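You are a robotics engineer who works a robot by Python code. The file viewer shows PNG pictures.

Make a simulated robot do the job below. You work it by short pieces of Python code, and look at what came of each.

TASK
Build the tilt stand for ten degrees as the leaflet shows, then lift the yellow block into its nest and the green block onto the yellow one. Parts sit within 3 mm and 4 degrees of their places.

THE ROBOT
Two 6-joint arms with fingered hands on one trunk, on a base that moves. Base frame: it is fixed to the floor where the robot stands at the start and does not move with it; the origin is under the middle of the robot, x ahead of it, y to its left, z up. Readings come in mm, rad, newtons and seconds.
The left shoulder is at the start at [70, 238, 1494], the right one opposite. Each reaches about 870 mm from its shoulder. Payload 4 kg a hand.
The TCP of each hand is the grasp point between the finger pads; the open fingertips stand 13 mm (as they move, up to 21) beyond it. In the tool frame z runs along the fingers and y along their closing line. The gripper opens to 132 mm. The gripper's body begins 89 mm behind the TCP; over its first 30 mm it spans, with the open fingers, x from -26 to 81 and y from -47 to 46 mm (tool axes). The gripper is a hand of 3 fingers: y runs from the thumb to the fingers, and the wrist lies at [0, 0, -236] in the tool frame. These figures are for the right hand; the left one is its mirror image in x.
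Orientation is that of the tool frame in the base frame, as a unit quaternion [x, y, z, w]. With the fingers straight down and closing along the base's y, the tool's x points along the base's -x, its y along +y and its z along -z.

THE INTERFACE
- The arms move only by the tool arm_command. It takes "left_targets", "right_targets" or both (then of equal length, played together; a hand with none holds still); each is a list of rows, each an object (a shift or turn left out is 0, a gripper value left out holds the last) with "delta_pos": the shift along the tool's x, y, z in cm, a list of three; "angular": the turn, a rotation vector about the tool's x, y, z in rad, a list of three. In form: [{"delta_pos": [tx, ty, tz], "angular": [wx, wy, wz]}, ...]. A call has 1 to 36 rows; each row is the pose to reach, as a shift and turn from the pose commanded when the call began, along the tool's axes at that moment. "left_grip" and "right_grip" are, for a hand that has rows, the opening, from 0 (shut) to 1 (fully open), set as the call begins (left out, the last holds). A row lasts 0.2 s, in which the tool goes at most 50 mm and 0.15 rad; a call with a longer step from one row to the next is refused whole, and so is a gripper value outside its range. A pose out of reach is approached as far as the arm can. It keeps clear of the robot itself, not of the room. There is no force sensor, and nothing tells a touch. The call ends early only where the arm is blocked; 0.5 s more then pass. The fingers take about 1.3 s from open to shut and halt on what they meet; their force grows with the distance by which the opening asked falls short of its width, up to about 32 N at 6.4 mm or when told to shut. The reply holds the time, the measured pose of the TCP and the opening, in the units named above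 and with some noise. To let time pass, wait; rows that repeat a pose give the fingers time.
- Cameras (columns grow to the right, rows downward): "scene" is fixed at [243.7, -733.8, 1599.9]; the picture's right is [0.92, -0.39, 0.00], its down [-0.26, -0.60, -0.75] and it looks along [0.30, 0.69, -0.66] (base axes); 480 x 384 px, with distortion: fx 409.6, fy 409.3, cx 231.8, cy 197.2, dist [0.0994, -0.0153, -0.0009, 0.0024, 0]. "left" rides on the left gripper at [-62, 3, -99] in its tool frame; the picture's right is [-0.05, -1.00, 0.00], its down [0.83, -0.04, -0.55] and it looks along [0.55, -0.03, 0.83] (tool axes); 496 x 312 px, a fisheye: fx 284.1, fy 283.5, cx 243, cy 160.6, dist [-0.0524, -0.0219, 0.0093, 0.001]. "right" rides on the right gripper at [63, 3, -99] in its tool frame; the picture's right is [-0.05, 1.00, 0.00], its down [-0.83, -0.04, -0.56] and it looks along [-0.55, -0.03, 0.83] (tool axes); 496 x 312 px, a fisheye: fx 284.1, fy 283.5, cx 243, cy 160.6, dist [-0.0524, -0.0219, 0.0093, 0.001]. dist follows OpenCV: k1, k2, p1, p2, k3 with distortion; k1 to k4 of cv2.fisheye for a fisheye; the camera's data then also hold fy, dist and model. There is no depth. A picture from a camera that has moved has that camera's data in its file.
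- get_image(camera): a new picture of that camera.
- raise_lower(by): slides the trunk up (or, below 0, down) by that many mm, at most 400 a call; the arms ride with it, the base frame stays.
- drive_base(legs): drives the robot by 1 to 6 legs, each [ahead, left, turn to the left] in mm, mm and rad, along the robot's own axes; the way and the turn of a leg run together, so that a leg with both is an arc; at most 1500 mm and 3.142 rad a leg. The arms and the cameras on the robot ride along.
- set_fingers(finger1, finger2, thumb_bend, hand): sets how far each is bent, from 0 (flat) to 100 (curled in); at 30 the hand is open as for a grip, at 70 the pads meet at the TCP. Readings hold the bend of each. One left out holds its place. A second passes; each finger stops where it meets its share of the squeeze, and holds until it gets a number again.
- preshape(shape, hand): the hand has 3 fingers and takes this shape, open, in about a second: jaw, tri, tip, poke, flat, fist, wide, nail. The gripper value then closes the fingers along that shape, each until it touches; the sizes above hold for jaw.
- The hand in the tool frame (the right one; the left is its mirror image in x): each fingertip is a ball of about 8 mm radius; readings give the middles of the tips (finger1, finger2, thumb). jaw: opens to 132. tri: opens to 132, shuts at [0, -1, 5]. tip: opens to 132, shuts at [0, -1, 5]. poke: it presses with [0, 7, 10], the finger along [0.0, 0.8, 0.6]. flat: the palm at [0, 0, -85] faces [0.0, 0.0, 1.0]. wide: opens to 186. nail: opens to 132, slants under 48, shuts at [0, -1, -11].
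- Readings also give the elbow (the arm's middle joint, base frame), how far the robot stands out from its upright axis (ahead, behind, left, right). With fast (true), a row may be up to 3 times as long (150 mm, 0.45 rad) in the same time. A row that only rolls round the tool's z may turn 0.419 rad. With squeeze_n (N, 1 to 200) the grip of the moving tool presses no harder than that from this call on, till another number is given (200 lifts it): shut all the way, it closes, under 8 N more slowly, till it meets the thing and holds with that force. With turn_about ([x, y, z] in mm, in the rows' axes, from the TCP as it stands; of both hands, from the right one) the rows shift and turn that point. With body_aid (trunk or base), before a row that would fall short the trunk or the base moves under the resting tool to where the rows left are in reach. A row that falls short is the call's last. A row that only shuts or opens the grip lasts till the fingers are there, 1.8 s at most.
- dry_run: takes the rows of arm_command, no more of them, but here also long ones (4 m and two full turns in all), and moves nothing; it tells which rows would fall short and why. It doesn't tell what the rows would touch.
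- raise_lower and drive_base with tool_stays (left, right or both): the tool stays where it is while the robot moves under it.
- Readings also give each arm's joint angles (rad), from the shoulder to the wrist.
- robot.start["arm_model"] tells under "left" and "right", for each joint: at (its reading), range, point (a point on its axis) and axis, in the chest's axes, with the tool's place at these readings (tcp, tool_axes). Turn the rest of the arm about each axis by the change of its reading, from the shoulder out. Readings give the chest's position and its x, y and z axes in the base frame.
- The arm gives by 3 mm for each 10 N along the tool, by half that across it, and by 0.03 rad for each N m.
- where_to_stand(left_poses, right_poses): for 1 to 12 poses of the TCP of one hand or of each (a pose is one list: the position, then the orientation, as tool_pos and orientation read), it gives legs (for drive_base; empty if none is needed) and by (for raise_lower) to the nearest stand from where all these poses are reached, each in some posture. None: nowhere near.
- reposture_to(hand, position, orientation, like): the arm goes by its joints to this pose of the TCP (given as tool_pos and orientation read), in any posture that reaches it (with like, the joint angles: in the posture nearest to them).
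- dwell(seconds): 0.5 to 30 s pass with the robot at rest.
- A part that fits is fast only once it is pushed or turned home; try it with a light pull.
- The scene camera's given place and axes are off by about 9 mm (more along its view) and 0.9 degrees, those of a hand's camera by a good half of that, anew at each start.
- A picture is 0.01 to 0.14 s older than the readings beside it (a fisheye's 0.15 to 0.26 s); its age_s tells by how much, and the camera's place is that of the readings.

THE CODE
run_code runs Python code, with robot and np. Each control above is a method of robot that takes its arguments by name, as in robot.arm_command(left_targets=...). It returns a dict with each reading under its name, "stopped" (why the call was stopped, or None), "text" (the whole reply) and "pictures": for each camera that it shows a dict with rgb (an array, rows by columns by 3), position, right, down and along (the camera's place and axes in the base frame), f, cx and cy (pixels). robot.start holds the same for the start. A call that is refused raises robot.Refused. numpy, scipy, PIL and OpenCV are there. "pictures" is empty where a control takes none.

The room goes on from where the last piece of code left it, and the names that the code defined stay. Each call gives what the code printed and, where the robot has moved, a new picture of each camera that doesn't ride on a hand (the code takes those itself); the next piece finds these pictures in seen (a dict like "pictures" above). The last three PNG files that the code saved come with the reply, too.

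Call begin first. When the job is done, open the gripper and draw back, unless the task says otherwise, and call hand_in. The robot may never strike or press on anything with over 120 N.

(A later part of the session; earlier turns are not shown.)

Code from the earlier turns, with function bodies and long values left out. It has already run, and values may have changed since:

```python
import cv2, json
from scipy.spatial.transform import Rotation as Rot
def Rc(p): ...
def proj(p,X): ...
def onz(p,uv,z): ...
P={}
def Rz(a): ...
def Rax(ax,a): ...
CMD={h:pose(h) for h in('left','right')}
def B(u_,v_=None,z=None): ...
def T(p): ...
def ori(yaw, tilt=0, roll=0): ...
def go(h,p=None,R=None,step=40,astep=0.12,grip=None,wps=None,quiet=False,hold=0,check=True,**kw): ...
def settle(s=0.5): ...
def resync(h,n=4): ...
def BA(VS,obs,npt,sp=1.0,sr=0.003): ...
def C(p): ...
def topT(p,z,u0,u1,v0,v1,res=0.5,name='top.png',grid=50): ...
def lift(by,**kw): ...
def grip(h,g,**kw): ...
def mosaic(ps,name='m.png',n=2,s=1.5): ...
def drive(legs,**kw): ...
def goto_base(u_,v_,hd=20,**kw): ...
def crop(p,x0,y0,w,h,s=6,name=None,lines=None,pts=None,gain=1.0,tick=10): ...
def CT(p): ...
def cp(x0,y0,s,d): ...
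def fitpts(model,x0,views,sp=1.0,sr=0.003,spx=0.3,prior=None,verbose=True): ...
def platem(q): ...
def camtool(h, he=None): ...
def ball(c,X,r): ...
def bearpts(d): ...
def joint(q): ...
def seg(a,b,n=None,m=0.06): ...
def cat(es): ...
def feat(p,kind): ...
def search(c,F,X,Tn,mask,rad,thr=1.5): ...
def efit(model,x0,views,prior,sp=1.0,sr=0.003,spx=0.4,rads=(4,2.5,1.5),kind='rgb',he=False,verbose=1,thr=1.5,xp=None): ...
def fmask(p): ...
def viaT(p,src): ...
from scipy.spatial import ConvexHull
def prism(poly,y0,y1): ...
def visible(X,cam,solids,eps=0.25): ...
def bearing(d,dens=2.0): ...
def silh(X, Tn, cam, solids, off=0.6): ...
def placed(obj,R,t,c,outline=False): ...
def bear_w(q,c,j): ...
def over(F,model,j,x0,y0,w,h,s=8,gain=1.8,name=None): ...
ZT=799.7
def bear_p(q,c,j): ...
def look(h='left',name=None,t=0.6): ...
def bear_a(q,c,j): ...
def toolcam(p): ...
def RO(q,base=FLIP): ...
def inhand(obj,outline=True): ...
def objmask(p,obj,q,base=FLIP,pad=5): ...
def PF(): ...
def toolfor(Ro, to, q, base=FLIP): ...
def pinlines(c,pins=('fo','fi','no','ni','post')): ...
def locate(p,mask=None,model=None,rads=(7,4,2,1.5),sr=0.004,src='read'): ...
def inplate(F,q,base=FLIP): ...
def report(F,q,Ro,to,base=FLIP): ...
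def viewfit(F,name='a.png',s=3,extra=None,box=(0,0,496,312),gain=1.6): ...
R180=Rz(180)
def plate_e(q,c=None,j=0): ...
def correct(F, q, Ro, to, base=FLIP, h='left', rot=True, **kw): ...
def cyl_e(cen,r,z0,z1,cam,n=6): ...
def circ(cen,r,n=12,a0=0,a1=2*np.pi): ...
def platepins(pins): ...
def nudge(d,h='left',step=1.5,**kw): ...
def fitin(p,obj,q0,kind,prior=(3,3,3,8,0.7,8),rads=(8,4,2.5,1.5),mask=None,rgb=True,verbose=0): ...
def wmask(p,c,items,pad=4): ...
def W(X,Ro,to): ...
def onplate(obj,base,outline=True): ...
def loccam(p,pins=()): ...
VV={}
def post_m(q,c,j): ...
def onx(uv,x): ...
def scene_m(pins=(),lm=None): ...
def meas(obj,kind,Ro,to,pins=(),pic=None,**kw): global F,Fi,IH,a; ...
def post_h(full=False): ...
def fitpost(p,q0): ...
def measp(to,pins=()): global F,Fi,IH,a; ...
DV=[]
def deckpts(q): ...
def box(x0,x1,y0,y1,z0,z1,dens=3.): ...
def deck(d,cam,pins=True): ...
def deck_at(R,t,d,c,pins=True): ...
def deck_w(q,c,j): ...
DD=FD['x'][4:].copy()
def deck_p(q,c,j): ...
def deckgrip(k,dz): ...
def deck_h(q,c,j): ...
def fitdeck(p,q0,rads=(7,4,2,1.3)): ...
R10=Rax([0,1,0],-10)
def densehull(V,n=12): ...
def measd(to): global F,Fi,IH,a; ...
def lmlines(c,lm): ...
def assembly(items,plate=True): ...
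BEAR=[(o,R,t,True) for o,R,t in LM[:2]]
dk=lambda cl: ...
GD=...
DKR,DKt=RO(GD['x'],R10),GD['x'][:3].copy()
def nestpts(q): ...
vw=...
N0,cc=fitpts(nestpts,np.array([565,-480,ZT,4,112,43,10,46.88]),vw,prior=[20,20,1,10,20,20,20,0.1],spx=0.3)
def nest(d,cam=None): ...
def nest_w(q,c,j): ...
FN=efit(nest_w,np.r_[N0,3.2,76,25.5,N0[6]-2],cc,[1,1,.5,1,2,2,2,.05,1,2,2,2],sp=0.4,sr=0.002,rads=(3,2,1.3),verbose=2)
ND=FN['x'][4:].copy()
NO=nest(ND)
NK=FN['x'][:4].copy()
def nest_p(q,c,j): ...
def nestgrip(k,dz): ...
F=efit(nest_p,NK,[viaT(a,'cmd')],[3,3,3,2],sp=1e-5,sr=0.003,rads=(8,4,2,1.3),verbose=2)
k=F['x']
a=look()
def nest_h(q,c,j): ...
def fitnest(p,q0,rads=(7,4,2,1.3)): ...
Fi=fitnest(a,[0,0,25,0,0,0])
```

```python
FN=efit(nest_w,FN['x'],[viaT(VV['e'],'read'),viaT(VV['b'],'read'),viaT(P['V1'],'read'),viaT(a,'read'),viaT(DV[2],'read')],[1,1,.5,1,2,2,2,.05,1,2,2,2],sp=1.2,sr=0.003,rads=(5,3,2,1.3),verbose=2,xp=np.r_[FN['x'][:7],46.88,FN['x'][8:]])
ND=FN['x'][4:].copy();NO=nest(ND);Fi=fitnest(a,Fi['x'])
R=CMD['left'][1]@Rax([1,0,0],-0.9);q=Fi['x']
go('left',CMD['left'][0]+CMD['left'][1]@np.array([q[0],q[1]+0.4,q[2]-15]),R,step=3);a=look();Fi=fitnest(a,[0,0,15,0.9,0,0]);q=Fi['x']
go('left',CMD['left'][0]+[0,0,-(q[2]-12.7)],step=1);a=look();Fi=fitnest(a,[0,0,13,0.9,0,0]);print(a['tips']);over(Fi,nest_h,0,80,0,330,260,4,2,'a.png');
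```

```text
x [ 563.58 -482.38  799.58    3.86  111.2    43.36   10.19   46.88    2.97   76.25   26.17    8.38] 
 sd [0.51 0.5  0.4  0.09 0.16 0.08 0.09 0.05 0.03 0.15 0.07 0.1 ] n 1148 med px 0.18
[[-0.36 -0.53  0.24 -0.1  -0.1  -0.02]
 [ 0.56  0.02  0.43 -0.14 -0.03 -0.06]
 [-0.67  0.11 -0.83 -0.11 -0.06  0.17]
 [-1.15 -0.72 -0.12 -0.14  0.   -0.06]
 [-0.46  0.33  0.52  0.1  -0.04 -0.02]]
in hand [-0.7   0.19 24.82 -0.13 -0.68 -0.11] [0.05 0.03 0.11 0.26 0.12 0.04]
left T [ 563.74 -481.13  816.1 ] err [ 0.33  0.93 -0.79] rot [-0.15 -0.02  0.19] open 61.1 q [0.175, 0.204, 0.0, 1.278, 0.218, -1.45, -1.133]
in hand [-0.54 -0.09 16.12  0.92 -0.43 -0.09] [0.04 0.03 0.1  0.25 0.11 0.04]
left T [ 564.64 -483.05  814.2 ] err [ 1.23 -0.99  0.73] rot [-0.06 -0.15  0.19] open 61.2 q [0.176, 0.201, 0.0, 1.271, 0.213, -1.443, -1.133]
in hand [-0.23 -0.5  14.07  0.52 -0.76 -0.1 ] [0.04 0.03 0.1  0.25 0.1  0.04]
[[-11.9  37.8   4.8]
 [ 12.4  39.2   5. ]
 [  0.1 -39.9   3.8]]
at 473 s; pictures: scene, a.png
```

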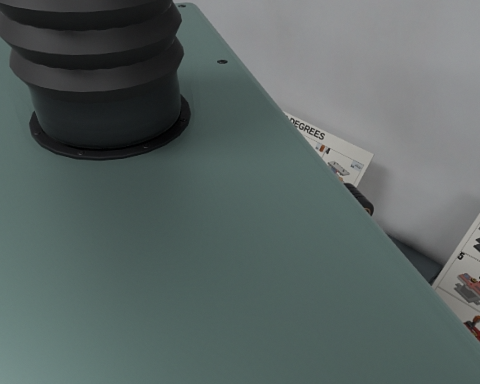

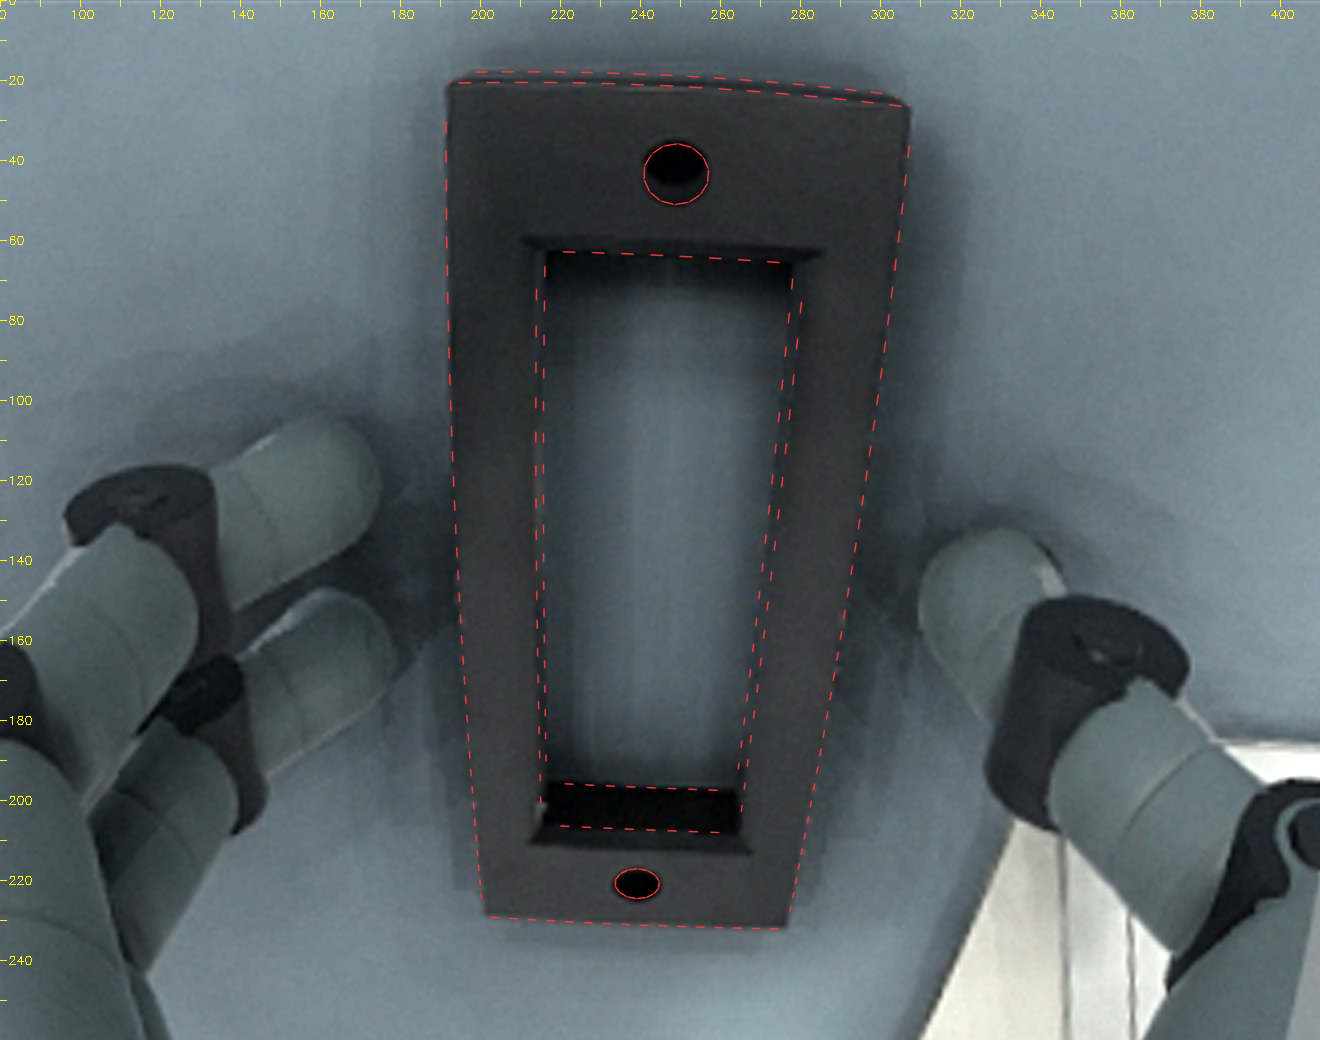

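```python
go('left',CMD['left'][0]+[0,0,1.0],step=1);a=look();Fi=fitnest(a,Fi['x'])
grip('left',0,squeeze_n=6);settle(1.0);a=look();Fi=fitnest(a,Fi['x'])
grip('left',0,squeeze_n=11);a=look(t=1);Fi=fitnest(a,Fi['x'])
go('left',CMD['left'][0]+[0,0,8],step=2);a=look(t=1);Fi=fitnest(a,Fi['x'])
a=look(t=1.5);Fi=fitnest(a,Fi['x']);print(a['tips']);over(Fi,nest_h,0,80,0,330,260,4,2,'a.png');
```

```text
left T [ 564.3  -482.82  814.1 ] err [ 0.88 -0.76 -0.37] rot [-0.04 -0.04  0.19] open 61.7 q [0.175, 0.201, 0.0, 1.272, 0.213, -1.445, -1.133]
in hand [ 0.23 -0.03 14.14  0.63 -0.55 -0.11] [0.05 0.03 0.1  0.24 0.1  0.04]
open 40.6 [59.0, 59.0, 56.0] [[-11.2, 26.6, 4.7], [12.5, 26.4, 5.2], [0.1, -31.7, 4.0]]
in hand [ 0.32 -2.66 14.16  0.91 -0.62 -0.04] [0.05 0.03 0.11 0.25 0.11 0.04]
open 40.5 [59.0, 59.0, 57.0] [[-11.2, 26.6, 4.7], [12.5, 26.4, 5.2], [0.3, -31.5, 4.0]]
in hand [ 0.28 -2.53 14.03  0.7  -0.67 -0.08] [0.05 0.03 0.1  0.24 0.1  0.04]
left T [ 564.9  -480.59  822.6 ] err [1.48 1.47 0.13] rot [-0.16 -0.02  0.33] open 40.1 q [0.171, 0.208, 0.0, 1.302, 0.222, -1.47, -1.127]
in hand [ 0.46 -2.43 14.06  0.79 -0.86 -0.1 ] [0.05 0.03 0.1  0.26 0.1  0.04]
in hand [ 0.58 -2.44 14.09  0.82 -0.99 -0.11] [0.05 0.03 0.1  0.26 0.1  0.04]
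[[-11.2  26.6   4.7]
 [ 12.5  26.4   5.2]
 [  0.4 -30.7   3.6]]
at 483 s; pictures: scene, a.png
```

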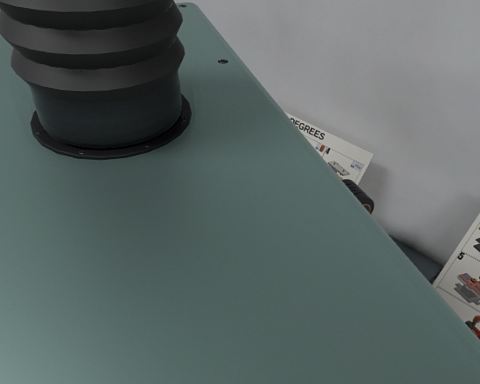

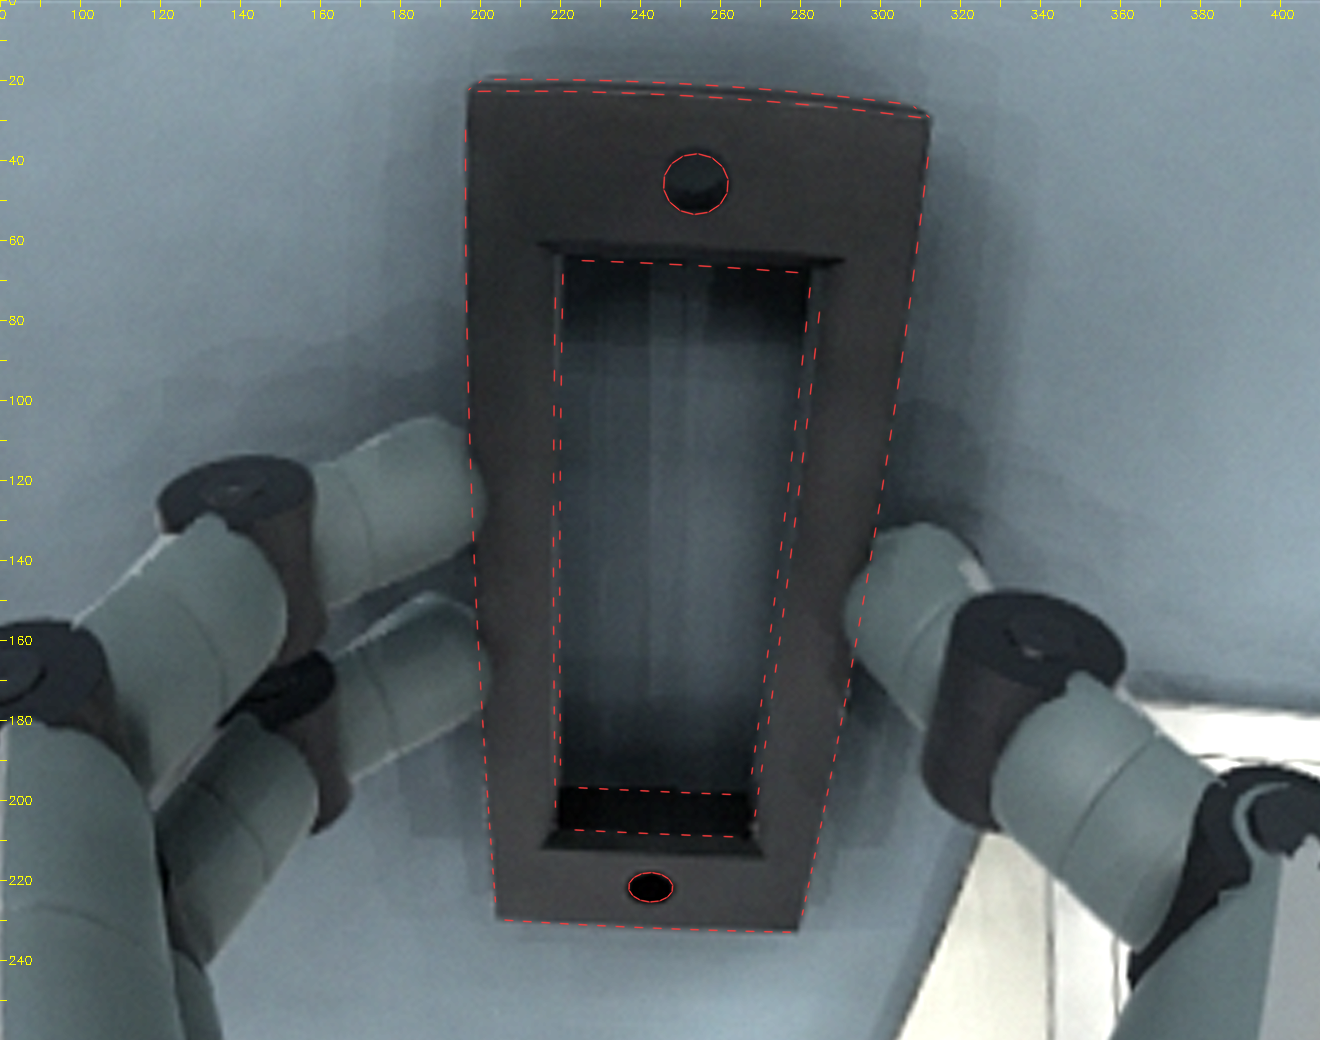

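```python
IH=Fi['x'];p0=CMD['left'][0].copy()
go('left',wps=[(p0+B(-30,-10,4),CMD['left'][1]),(p0+B(-60,-25,4),CMD['left'][1]),(p0+B(-90,-25,4),CMD['left'][1])],step=12)
a=look();Fi=fitnest(a,IH);IH=Fi['x']
go('left',R=Rz(92)@CMD['left'][1],astep=0.08)
a=look();Fi=fitnest(a,IH);IH=Fi['x']
```

```text
left T [ 474.67 -506.28  825.8 ] err [ 1.26  0.78 -0.67] rot [-0.15 -0.02  0.19] open 40.1 q [-0.068, 0.086, 0.0, 1.609, 0.101, -1.532, -1.068]
in hand [ 0.33 -2.35 14.04  0.55 -0.82  0.01] [0.05 0.03 0.1  0.26 0.1  0.04]
left T [ 473.65 -506.44  824.8 ] err [ 0.24  0.62 -1.67] rot [-0.03  0.07  0.1 ] open 40.1 q [-0.073, 0.068, 0.0, 1.621, 0.061, -1.534, 0.536]
in hand [-0.16 -2.36 13.67  0.86 -0.65 -0.06] [0.05 0.03 0.11 0.25 0.11 0.04]
at 490 s; pictures: scene
```

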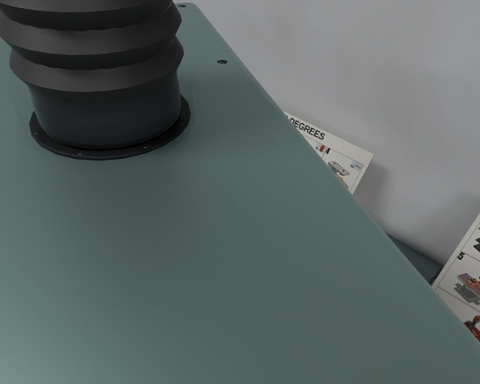

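```python
go('left',CMD['left'][0]+[0,0,100],step=10)
goto_base(-60,-120,-5);resync('left',2)
a=look();Fi=fitnest(a,IH);IH=Fi['x']
XN=(DD[6]+DD[7])/2;ZD=DD[4]
def ondeck(x,y,z): return DKt+DKR@np.array([x,y,z],float)
RN=DKR@R180
p,R=toolfor(RN,ondeck(XN,0,ZD+24),IH);print(T(p),T(CMD['left'][0]))
go('left',wps=[(p+[0,0,20],R),(p,R)],step=8,astep=0.05)
ITEMS=BEAR+[(dk,DKR,DKt,False)]
def locate2(p,mask,items,rads=(7,3.5,2,1.3)):
    c=viaT(p,'read');c['mask']=mask;m=assembly(lambda q:items)
    F=efit(m,[0.],[c],[1e-6],sp=2.0,sr=0.005,rads=rads,verbose=0);F['m']=m
    c=F['cams'][0];ct=camtool(p['hand']);Rt=Rc(c)@Rc(ct).T;F['Rt'],F['tt']=Rt,c['position']-Rt@ct['position'];return F
def repd(F,q,Ro,to):
    R,t=inplate(F,q);e=DKR.T@(t-to);er=DKR.T@np.degrees(Rot.from_matrix(R@Ro.T).as_rotvec());print('off (deck axes)',e,'rot',er,'n',len(F['O'][0][0]));return e,er
def measn(dz):
    global IH,Fi,F,a
    a=look();Fi=fitnest(a,IH,rads=(4,2,1.3));IH=Fi['x']
    F=locate2(a,objmask(a,NO,IH,pad=3),ITEMS);return repd(F,IH,RN,ondeck(XN,0,ZD+dz))
def view2(name='a.png',box=(60,0,380,312),s=3.5,gain=1.6):
    c=F['cams'][0];X,Tn,v=F['m'](F['x'],c,0);v=v()
    Ls=[np.array([a,b]) for a,b in zip(proj(c,X[v]-.6*Tn[v]),proj(c,X[v]+.6*Tn[v]))]
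    c2=Fi['cams'][0];return crop(c,*box,s,name,lines=Ls,pts=F['O'][0][0],gain=gain)
measn(24);view2();
```

```text
left T [ 474.25 -506.55  925.5 ] err [ 0.84  0.51 -0.97] rot [ 0.04 -0.02  0.  ] open 40.1 q [-0.059, 0.098, 0.0, 1.923, 0.093, -1.847, 0.564]
base [ -62.06 -117.88    0.  ] -4.297183463481174 chest [ -58.71 -121.55 1422.7 ]
in hand [-0.23 -2.51 14.    1.37 -1.01 -0.12] [0.06 0.03 0.11 0.26 0.11 0.04]
[393.12 -43.51 899.5 ] [407.48 -45.3  926.4 ]
left T [392.62 -43.72 898.7 ] err [-0.5  -0.22 -0.8 ] rot [-0.15  0.06 -0.55] open 39.6 q [-0.188, 0.218, 0.0, 1.941, 0.337, -1.625, 0.625]
in hand [-0.14 -2.8  13.94  0.18 -0.42 -0.16] [0.05 0.03 0.11 0.26 0.1  0.04]
off (deck axes) [-0.21 -1.24  0.79] rot [ 1.42  0.93 -0.38] n 114
at 502 s; pictures: scene, a.png
```

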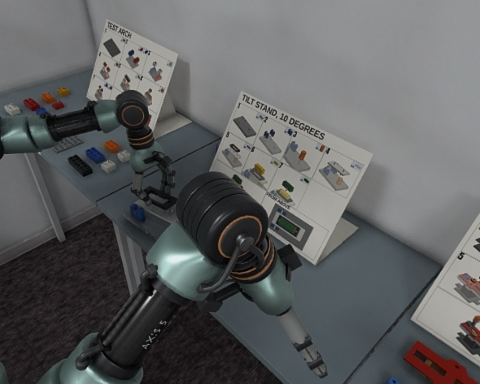

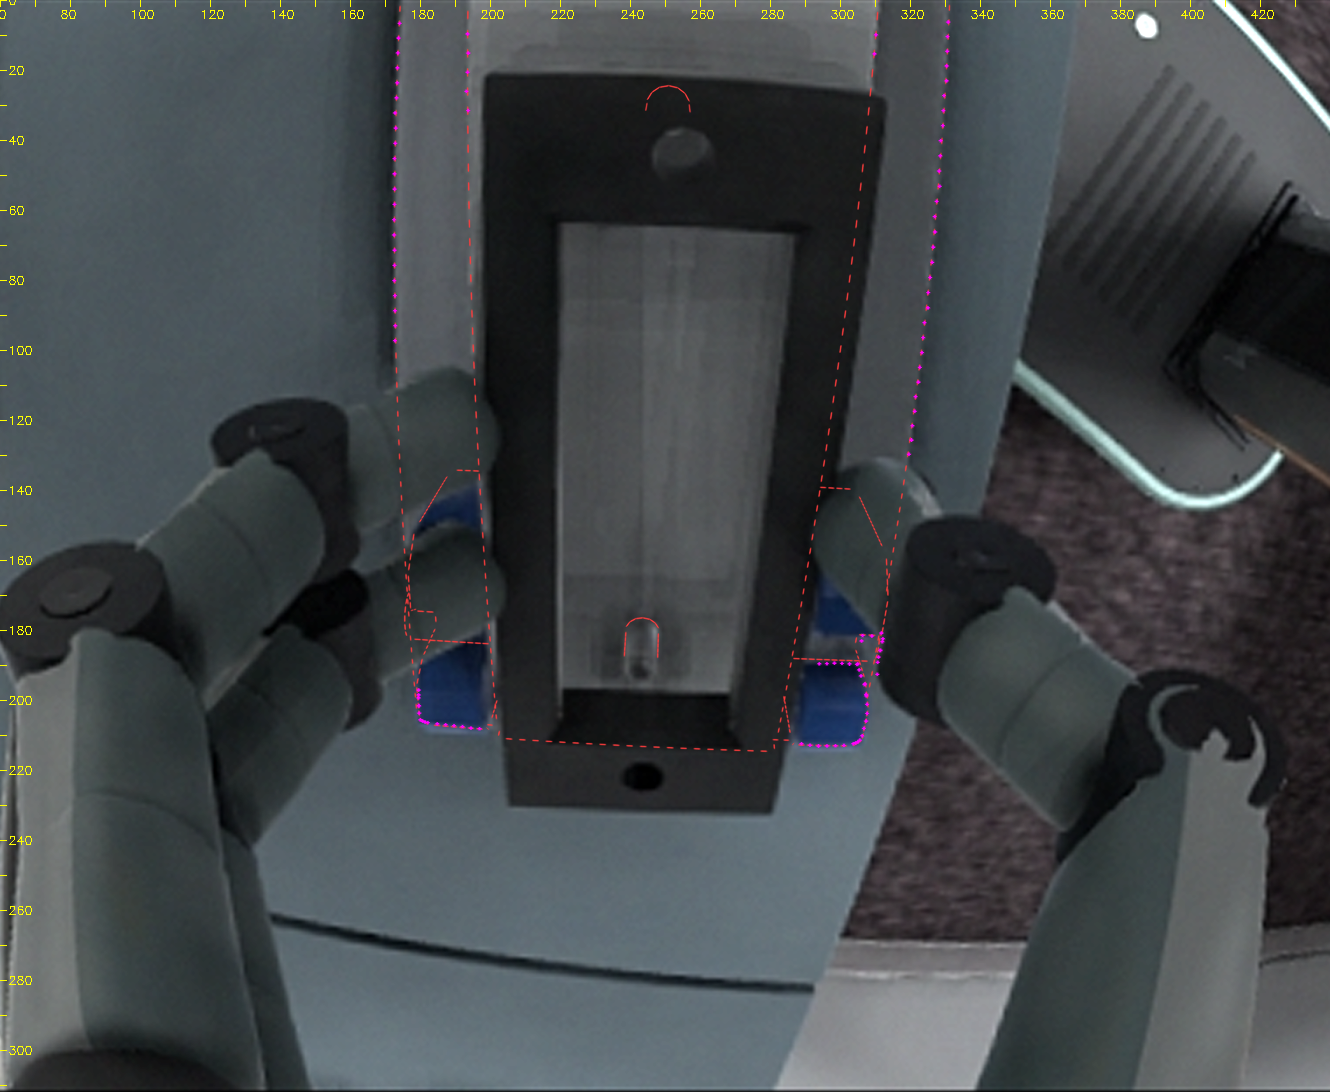

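```python
def nestmask(p,q):
    m=objmask(p,NO,q,pad=3);tc=toolcam(p);w=np.full((312,496),255,np.uint8)
    for z in(0,ND[7]):
        V=np.array([(x*ND[5]/2,y*ND[6]/2,z) for x in(-1,1) for y in(-1,1)]);hm=np.zeros_like(w)
        cv2.fillConvexPoly(hm,cv2.convexHull(proj(tc,densehull(V)[0]@RO(q).T+q[:3]).astype(np.int32)),255);w&=hm
    return m|cv2.erode(w,np.ones((7,7),np.uint8))
def fitnest(p,q0,rads=(7,4,2,1.3)):
    tc=toolcam(p);tc['mask']=fmask(p);F=efit(nest_h,q0,[tc],[3,3,3,.3,.3,4],sp=1e-5,sr=1e-8,rads=rads,verbose=0,xp=np.r_[q0[:3],0.6,-0.6,q0[5]]);print('in hand',F['x']);return F
def measn(dz,pic=None):
    global IH,Fi,F,a
    a=pic or look();Fi=fitnest(a,IH,rads=(4,2,1.3));IH=Fi['x']
    F=locate2(a,nestmask(a,IH),ITEMS);return repd(F,IH,RN,ondeck(XN,0,ZD+dz))
measn(24,a)
correct(F,IH,RN,ondeck(XN,0,ZD+14),step=2);e,er=measn(14)
for i in range(3):
    if np.hypot(*e[:2])<0.45 and abs(er[2])<0.3: break
    correct(F,IH,RN,ondeck(XN,0,ZD+13),step=1,rot=abs(er[2])>0.3,quiet=True);e,er=measn(13)
view2();
```

```text
in hand [-0.13 -2.83 13.96  0.44 -0.42 -0.17]
off (deck axes) [-0.29 -1.31  0.75] rot [ 1.17  0.91 -0.35] n 129
left T [396.55 -44.62 887.8 ] err [ 1.58  0.65 -1.08] rot [ 0.23 -0.18 -0.  ] open 39.6 q [-0.176, 0.215, 0.0, 1.892, 0.349, -1.599, 0.621]
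in hand [-0.06 -2.85 13.95  0.47 -0.46 -0.17]
off (deck axes) [ 0.47  0.77 -0.84] rot [0.18 0.18 0.35] n 148
in hand [-0.06 -2.82 13.99  0.46 -0.39 -0.18]
off (deck axes) [-0.68 -0.54  0.79] rot [-0.39  0.11  0.07] n 160
in hand [-0.01 -2.79 14.13  0.53 -0.32 -0.18]
off (deck axes) [ 0.38 -0.59 -0.58] rot [-0.36  0.05  0.02] n 165
in hand [ 0.01 -2.72 14.14  0.61 -0.3  -0.17]
off (deck axes) [ 0.35 -0.56 -0.6 ] rot [-0.41  0.17  0.02] n 164
at 507 s; pictures: scene, a.png
```

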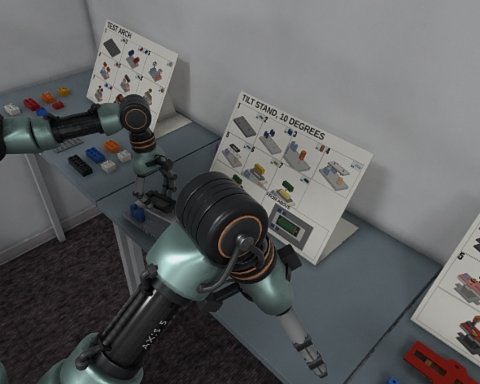

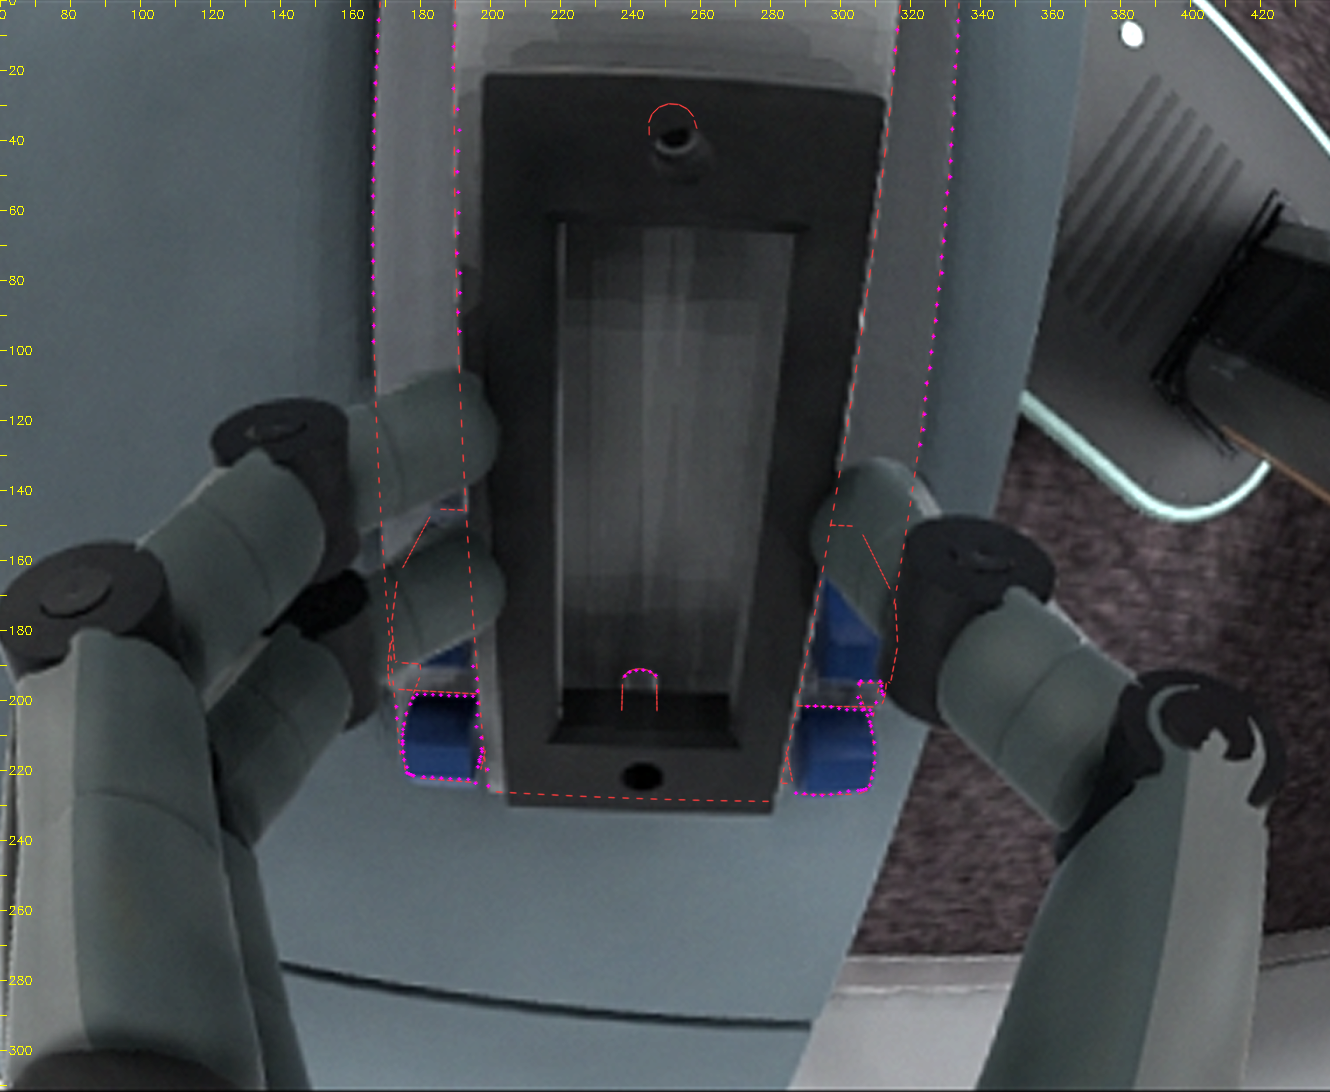

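```python
def nd(d,step=1.0): return nudge(DKR@np.array(d,float),step=step,quiet=True)
IH0=IH.copy()
nd([0,0,-1.5]);e,er=measn(11)
for dz in(8.5,5.5,2.5):
    nd([-0.4*e[0],-0.4*e[1],-(3 if dz<8 else 2.5)]);e,er=measn(dz)
    if e[2]>1.8 or np.abs(IH-IH0)[[0,1,2,5]].max()>1.2: print('halt');break
view2();
```

```text
in hand [-0.09 -2.76 13.88  0.62 -0.23 -0.15]
off (deck axes) [ 0.3  -0.33  0.64] rot [-0.45  0.21 -0.07] n 165
in hand [-0.2  -2.8  14.01  0.46 -0.7  -0.21]
off (deck axes) [ 0.33 -0.13  0.44] rot [-0.39 -0.46  0.1 ] n 173
in hand [-0.18 -2.8  13.97  0.59 -0.55 -0.24]
off (deck axes) [0.35 0.47 0.55] rot [-0.48 -0.44  0.03] n 224
in hand [-0.17 -2.81 14.    0.57 -0.48 -0.24]
off (deck axes) [0.46 0.06 0.73] rot [-0.43 -0.38  0.04] n 225
at 513 s; pictures: scene, a.png
```

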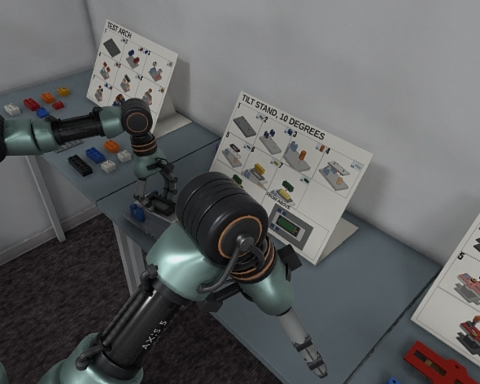

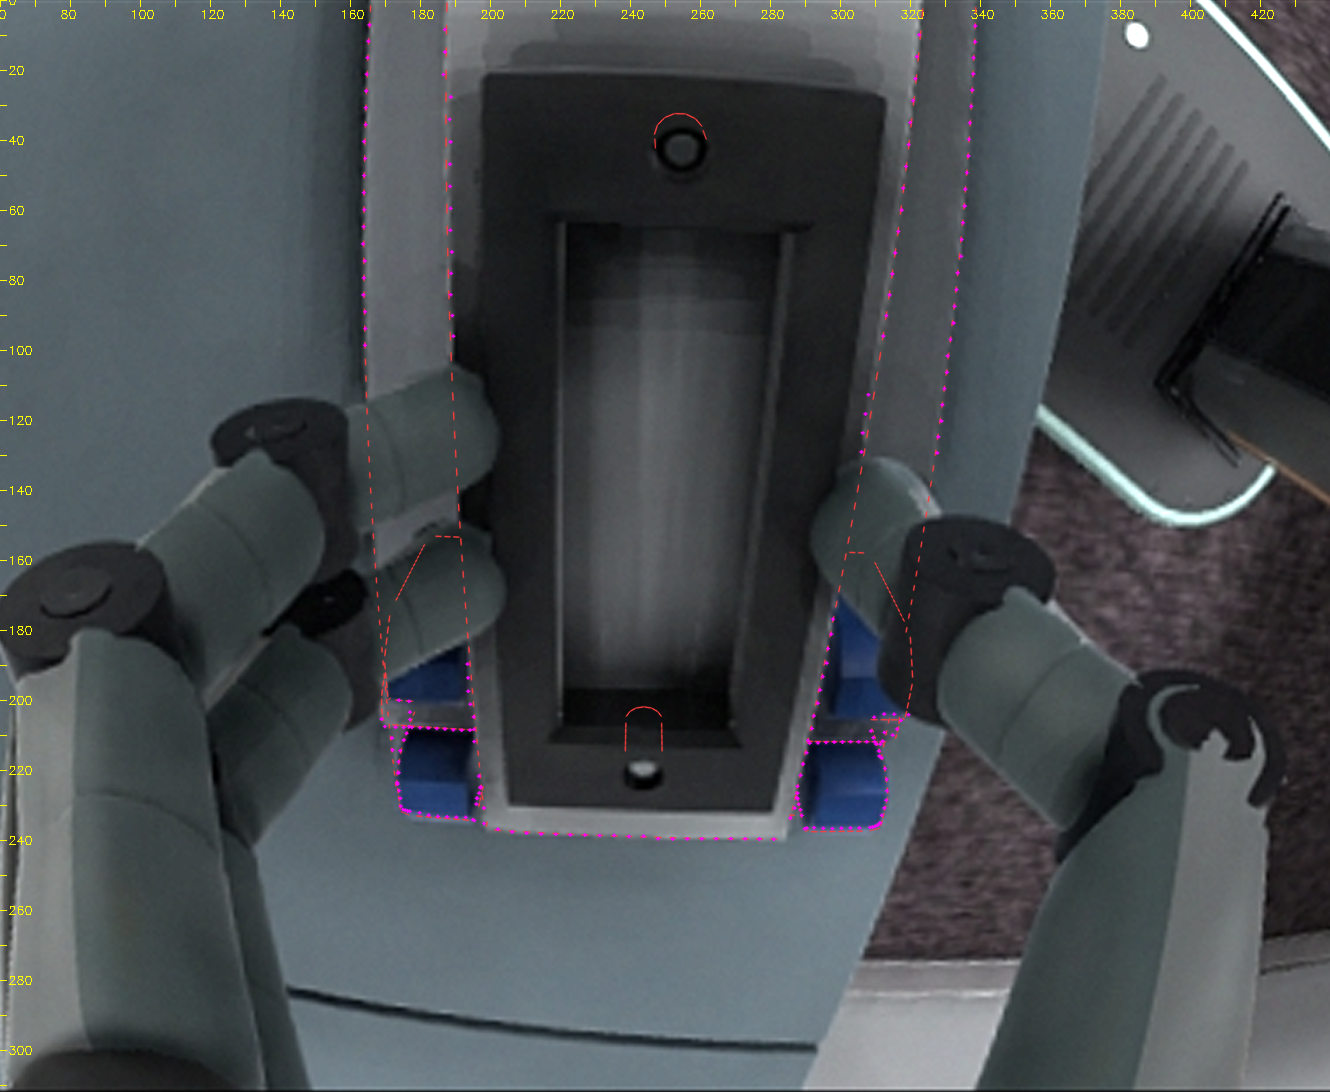

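```python
nd([0,0,-2.2]);e,er=measn(0)
nd([0,0,-max(0.3,min(e[2]+0.2,1.5))]);e,er=measn(0)
grip('left',0.47,squeeze_n=5);settle(0.8)
nd([0,0,45],step=6);a0=look()
go('left',B(385,-50,930),ori(-180,8),grip=1.0,squeeze_n=20);a1=look()
go('left',B(400,-60,930),ori(-83,0),quiet=True)
go('left',B(440,-50,925),ori(0,-5));a3=look()
mN=assembly(lambda q:BEAR+[(lambda cl:deck(DD,cl,False),RO(q[6:],R10),q[6:9],False),(NO,RO(q[6:],R10)@RO(q,R180),q[6:9]+RO(q[6:],R10)@q[:3],False)])
GN=efit(mN,np.r_[XN,0,ZD,0,0,0,GD['x']],[viaT(p,'read') for p in(a0,a1,a3)],[2]*12,sp=2,sr=0.004,rads=(7,3.5,2,1.3),verbose=2);print(XN,ZD)
mosaic([over(GN,mN,1,90,0,290,170,2.6),over(GN,mN,2,100,40,290,170,2.6)],s=1)
```

```text
in hand [-0.17 -2.78 13.8   0.52 -0.3  -0.22]
off (deck axes) [0.38 0.41 1.39] rot [-0.32 -0.23  0.  ] n 231
in hand [-0.11 -2.79 13.6   0.62 -0.23 -0.2 ]
off (deck axes) [0.37 0.54 1.42] rot [-0.34 -0.19  0.  ] n 231
open 62.3 [52.0, 51.0, 51.0] [[-12.4, 37.8, 4.6], [12.5, 39.8, 4.7], [0.2, -41.0, 4.0]]
left T [384.29 -51.12 929.9 ] err [-0.71 -1.12 -0.1 ] rot [-0.11 -0.01 -0.38] open 131.8 q [-0.202, -0.01, 0.0, 2.068, -0.066, -1.735, -1.169]
left T [441.12 -49.67 925.7 ] err [1.12 0.33 0.7 ] rot [ 0.02 -0.23 -0.06] open 131.8 q [0.101, 0.141, 0.0, 1.733, 0.185, -1.904, 2.028]
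x [ 55.39  -0.41  12.37  -0.11  -0.07  -0.11 -55.32   0.27  25.65   0.02   0.04   0.16] 
 sd [0.06 0.03 0.05 0.14 0.08 0.04 0.05 0.05 0.09 0.11 0.08 0.04] n 1823 med px 0.24
[[ 0.77 -0.2   0.16 -0.31 -0.14 -0.14]
 [-0.17 -1.77 -0.3  -0.29  0.24 -0.02]
 [-0.26  0.08  1.99 -0.1   0.15  0.14]]
55.89178214218126 12.085667900158775
at 531 s; pictures: scene, m.png
```

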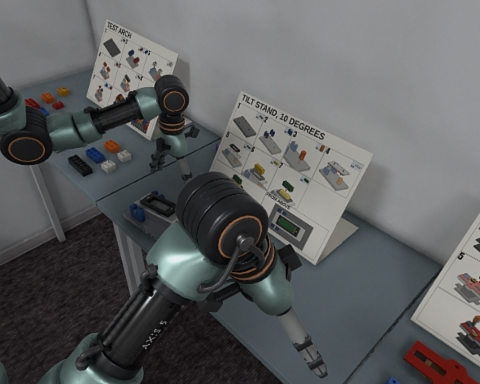

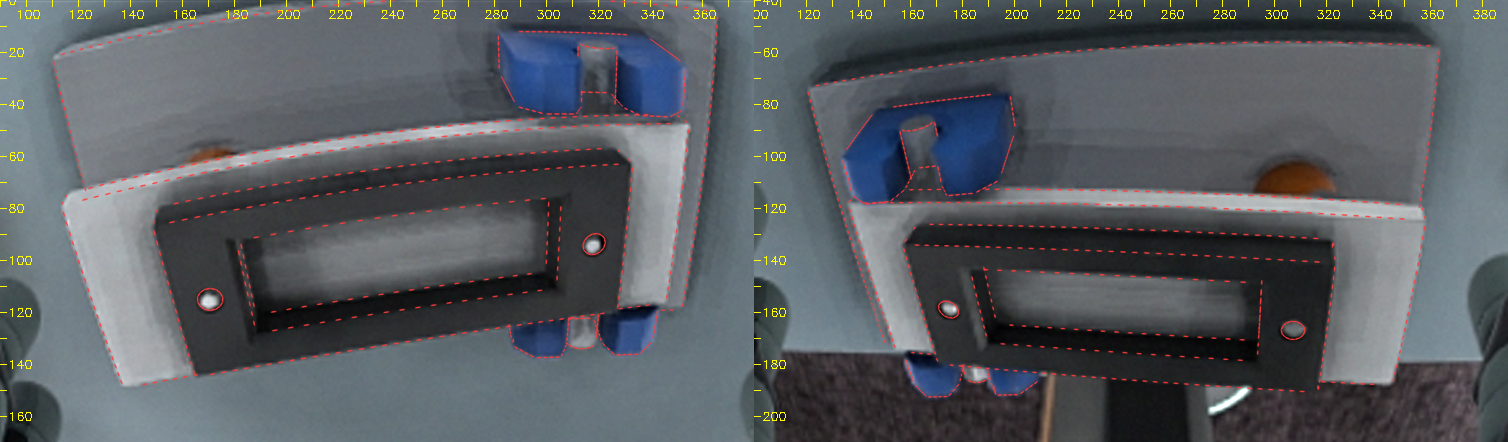

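```python
DKR,DKt=RO(GN['x'][6:],R10),GN['x'][6:9].copy();NKR=DKR@RO(GN['x'],R180);NKt=DKt+DKR@GN['x'][:3]
ITEMS=BEAR+[(lambda cl:deck(DD,cl,False),DKR,DKt,False),(NO,NKR,NKt,False)]
go('left',B(410,-65,930),ori(-100,0))
goto_base(-30,-315,-5);resync('left',2);print(T(CMD['left'][0]))
YV=[]
for p,o in[((440,-290,905),ori(-180,0)),((450,-260,900),ori(-100,0)),((480,-330,900),ori(-110,0)),((470,-300,905),ori(-250,0)),((450,-290,910),ori(-10,0))]:
    wps=[(B(*p),o)] if len(YV)<4 else [(B(*p),ori(-130)),(B(*p),o)]
    try: go('left',wps=wps);YV.append(look())
    except RuntimeError as e: print(str(e)[:200])
mosaic(YV)
```

```text
left T [410.51 -65.34 928.7 ] err [ 0.51 -0.34 -1.3 ] rot [-0.26 -0.02 -0.34] open 131.8 q [-0.017, 0.035, 0.0, 1.894, 0.042, -1.873, 0.258]
base [ -31.31 -318.18    0.  ] -4.2398876839680915 chest [ -29.6  -319.33 1421.7 ]
[ 440.55 -262.61  930.8 ]
left T [ 438.84 -290.41  904.5 ] err [-1.16 -0.41 -0.5 ] rot [ 0.02  0.11 -0.19] open 131.8 q [0.005, -0.063, 0.0, 1.784, -0.065, -1.789, -1.161]
left T [ 449.73 -258.72  899.4 ] err [-0.27  1.28 -0.6 ] rot [0.   0.   0.14] open 131.8 q [-0.005, 0.049, 0.0, 1.784, 0.049, -1.775, 0.265]
left T [ 477.88 -330.79  896.8 ] err [-2.12 -0.79 -3.2 ] rot [-0.26  0.01 -0.08] open 131.8 q [0.166, -0.108, 0.0, 1.569, -0.106, -1.731, 0.075]
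left T [ 469.07 -300.03  905.5 ] err [-0.93 -0.03  0.5 ] rot [-0.32 -0.16 -0.05] open 131.8 q [0.098, -0.042, 0.0, 1.682, -0.04, -1.773, -2.37]
left T [ 447.92 -289.14  908.3 ] err [-2.08  0.86 -1.7 ] rot [0.03 0.11 0.1 ] open 131.8 q [0.037, -0.044, 0.0, 1.765, -0.045, -1.803, 1.815]
at 563 s; pictures: scene, m.png
```

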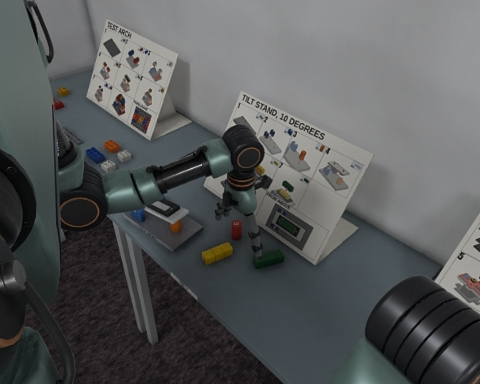

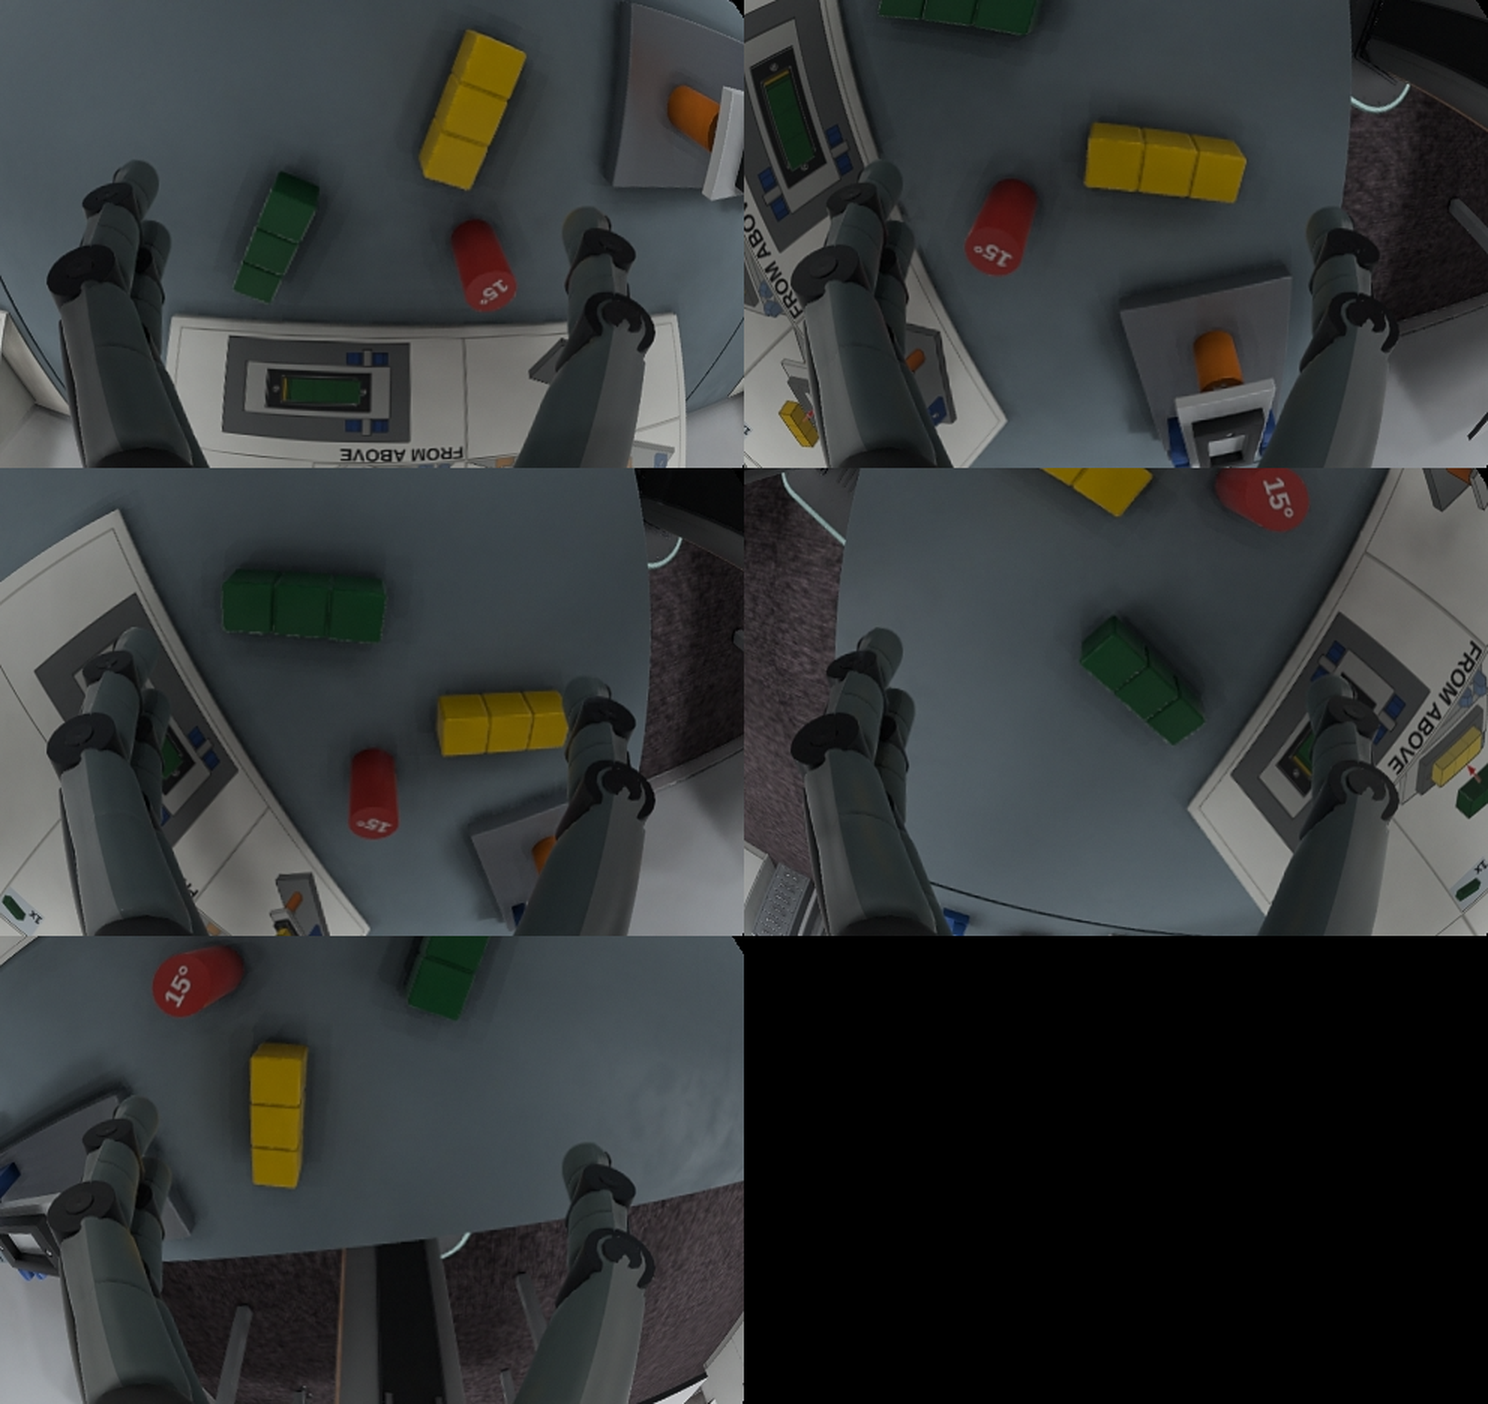

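```python
def blk(d): return box(-d[0]/2,d[0]/2,-d[1]/2,d[1]/2,0,d[2],(24,10,8))
def blk_w(q,c,j): return placed(blk(q[4:7]),Rz(q[3]),q[:3],c,True)
cs=[viaT(p,'read') for p in YV]
def init(c,a,b):
    e=onz(c,[a,b],ZT+25);return np.r_[e.mean(0)[:2],ZT,np.degrees(np.arctan2(*(e[1]-e[0])[1::-1])),75,25,25]
y0=init(cs[0],(331,28),(299,122));g0=init(cs[2],(256,98),(149,93));print(y0,g0)
FY=efit(blk_w,y0,[cs[i] for i in(0,1,2,4)],[3,3,.5,4,2,2,2],sp=1,sr=0.003,kind='yellow',rads=(7,4,2,1.3),verbose=2)
FG=efit(blk_w,g0,[cs[i] for i in(0,2,3,4)],[3,3,.5,4,2,2,2],sp=1,sr=0.003,kind='green',rads=(7,4,2,1.3),verbose=2,thr=1.0)
p0=onz(cs[1],[(167,167)],ZT+48)[0]
FR=efit(post_m,[p0[0],p0[1],ZT,13.8,48],[cs[i] for i in(0,1,2)],[5,5,0.5,1,5],sp=1,sr=0.003,kind='orange',rads=(7,4,2,1.5))
mosaic([over(FY,blk_w,0,250,10,130,125,4),over(FY,blk_w,1,215,50,130,125,4),over(FY,blk_w,3,120,60,130,125,4),over(FG,blk_w,0,120,95,130,125,4,2.5),over(FG,blk_w,1,135,30,130,125,4,2.5),over(FG,blk_w,2,200,80,130,125,4,2.5)],n=3,s=1)
```

```text
[ 424.5  -241.42  799.7   -10.5    75.     25.     25.  ] [ 504.59 -339.42  799.7   -21.76   75.     25.     25.  ]
x [ 423.91 -239.88  799.78  -13.71   73.49   23.8    23.93] 
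 sd [0.58 0.65 0.48 0.11 0.26 0.13 0.23] n 360 med px 0.11
[[ 0.25 -0.92  0.9   0.04  0.08  0.06]
 [ 0.7  -0.54  0.22  0.07  0.12  0.06]
 [-0.17  0.53 -0.73 -0.05  0.03  0.03]
 [ 0.03 -0.47 -0.94  0.01 -0.05 -0.06]]
x [ 506.12 -338.47  799.84  -23.6    73.19   23.85   23.39] 
 sd [0.62 0.58 0.48 0.12 0.29 0.11 0.27] n 325 med px 0.18
[[-0.23 -0.94 -0.02 -0.02 -0.02  0.04]
 [-0.21  0.11  0.15  0.01  0.01  0.02]
 [-0.32 -0.59 -0.74  0.09  0.02  0.02]
 [ 0.53 -1.05 -0.37  0.07  0.08  0.01]]
x [ 507.73 -221.57  799.68   13.72   48.56] 
 sd [0.77 0.83 0.49 0.07 0.24] n 174 med px 0.08
at 563 s; pictures: m.png
```

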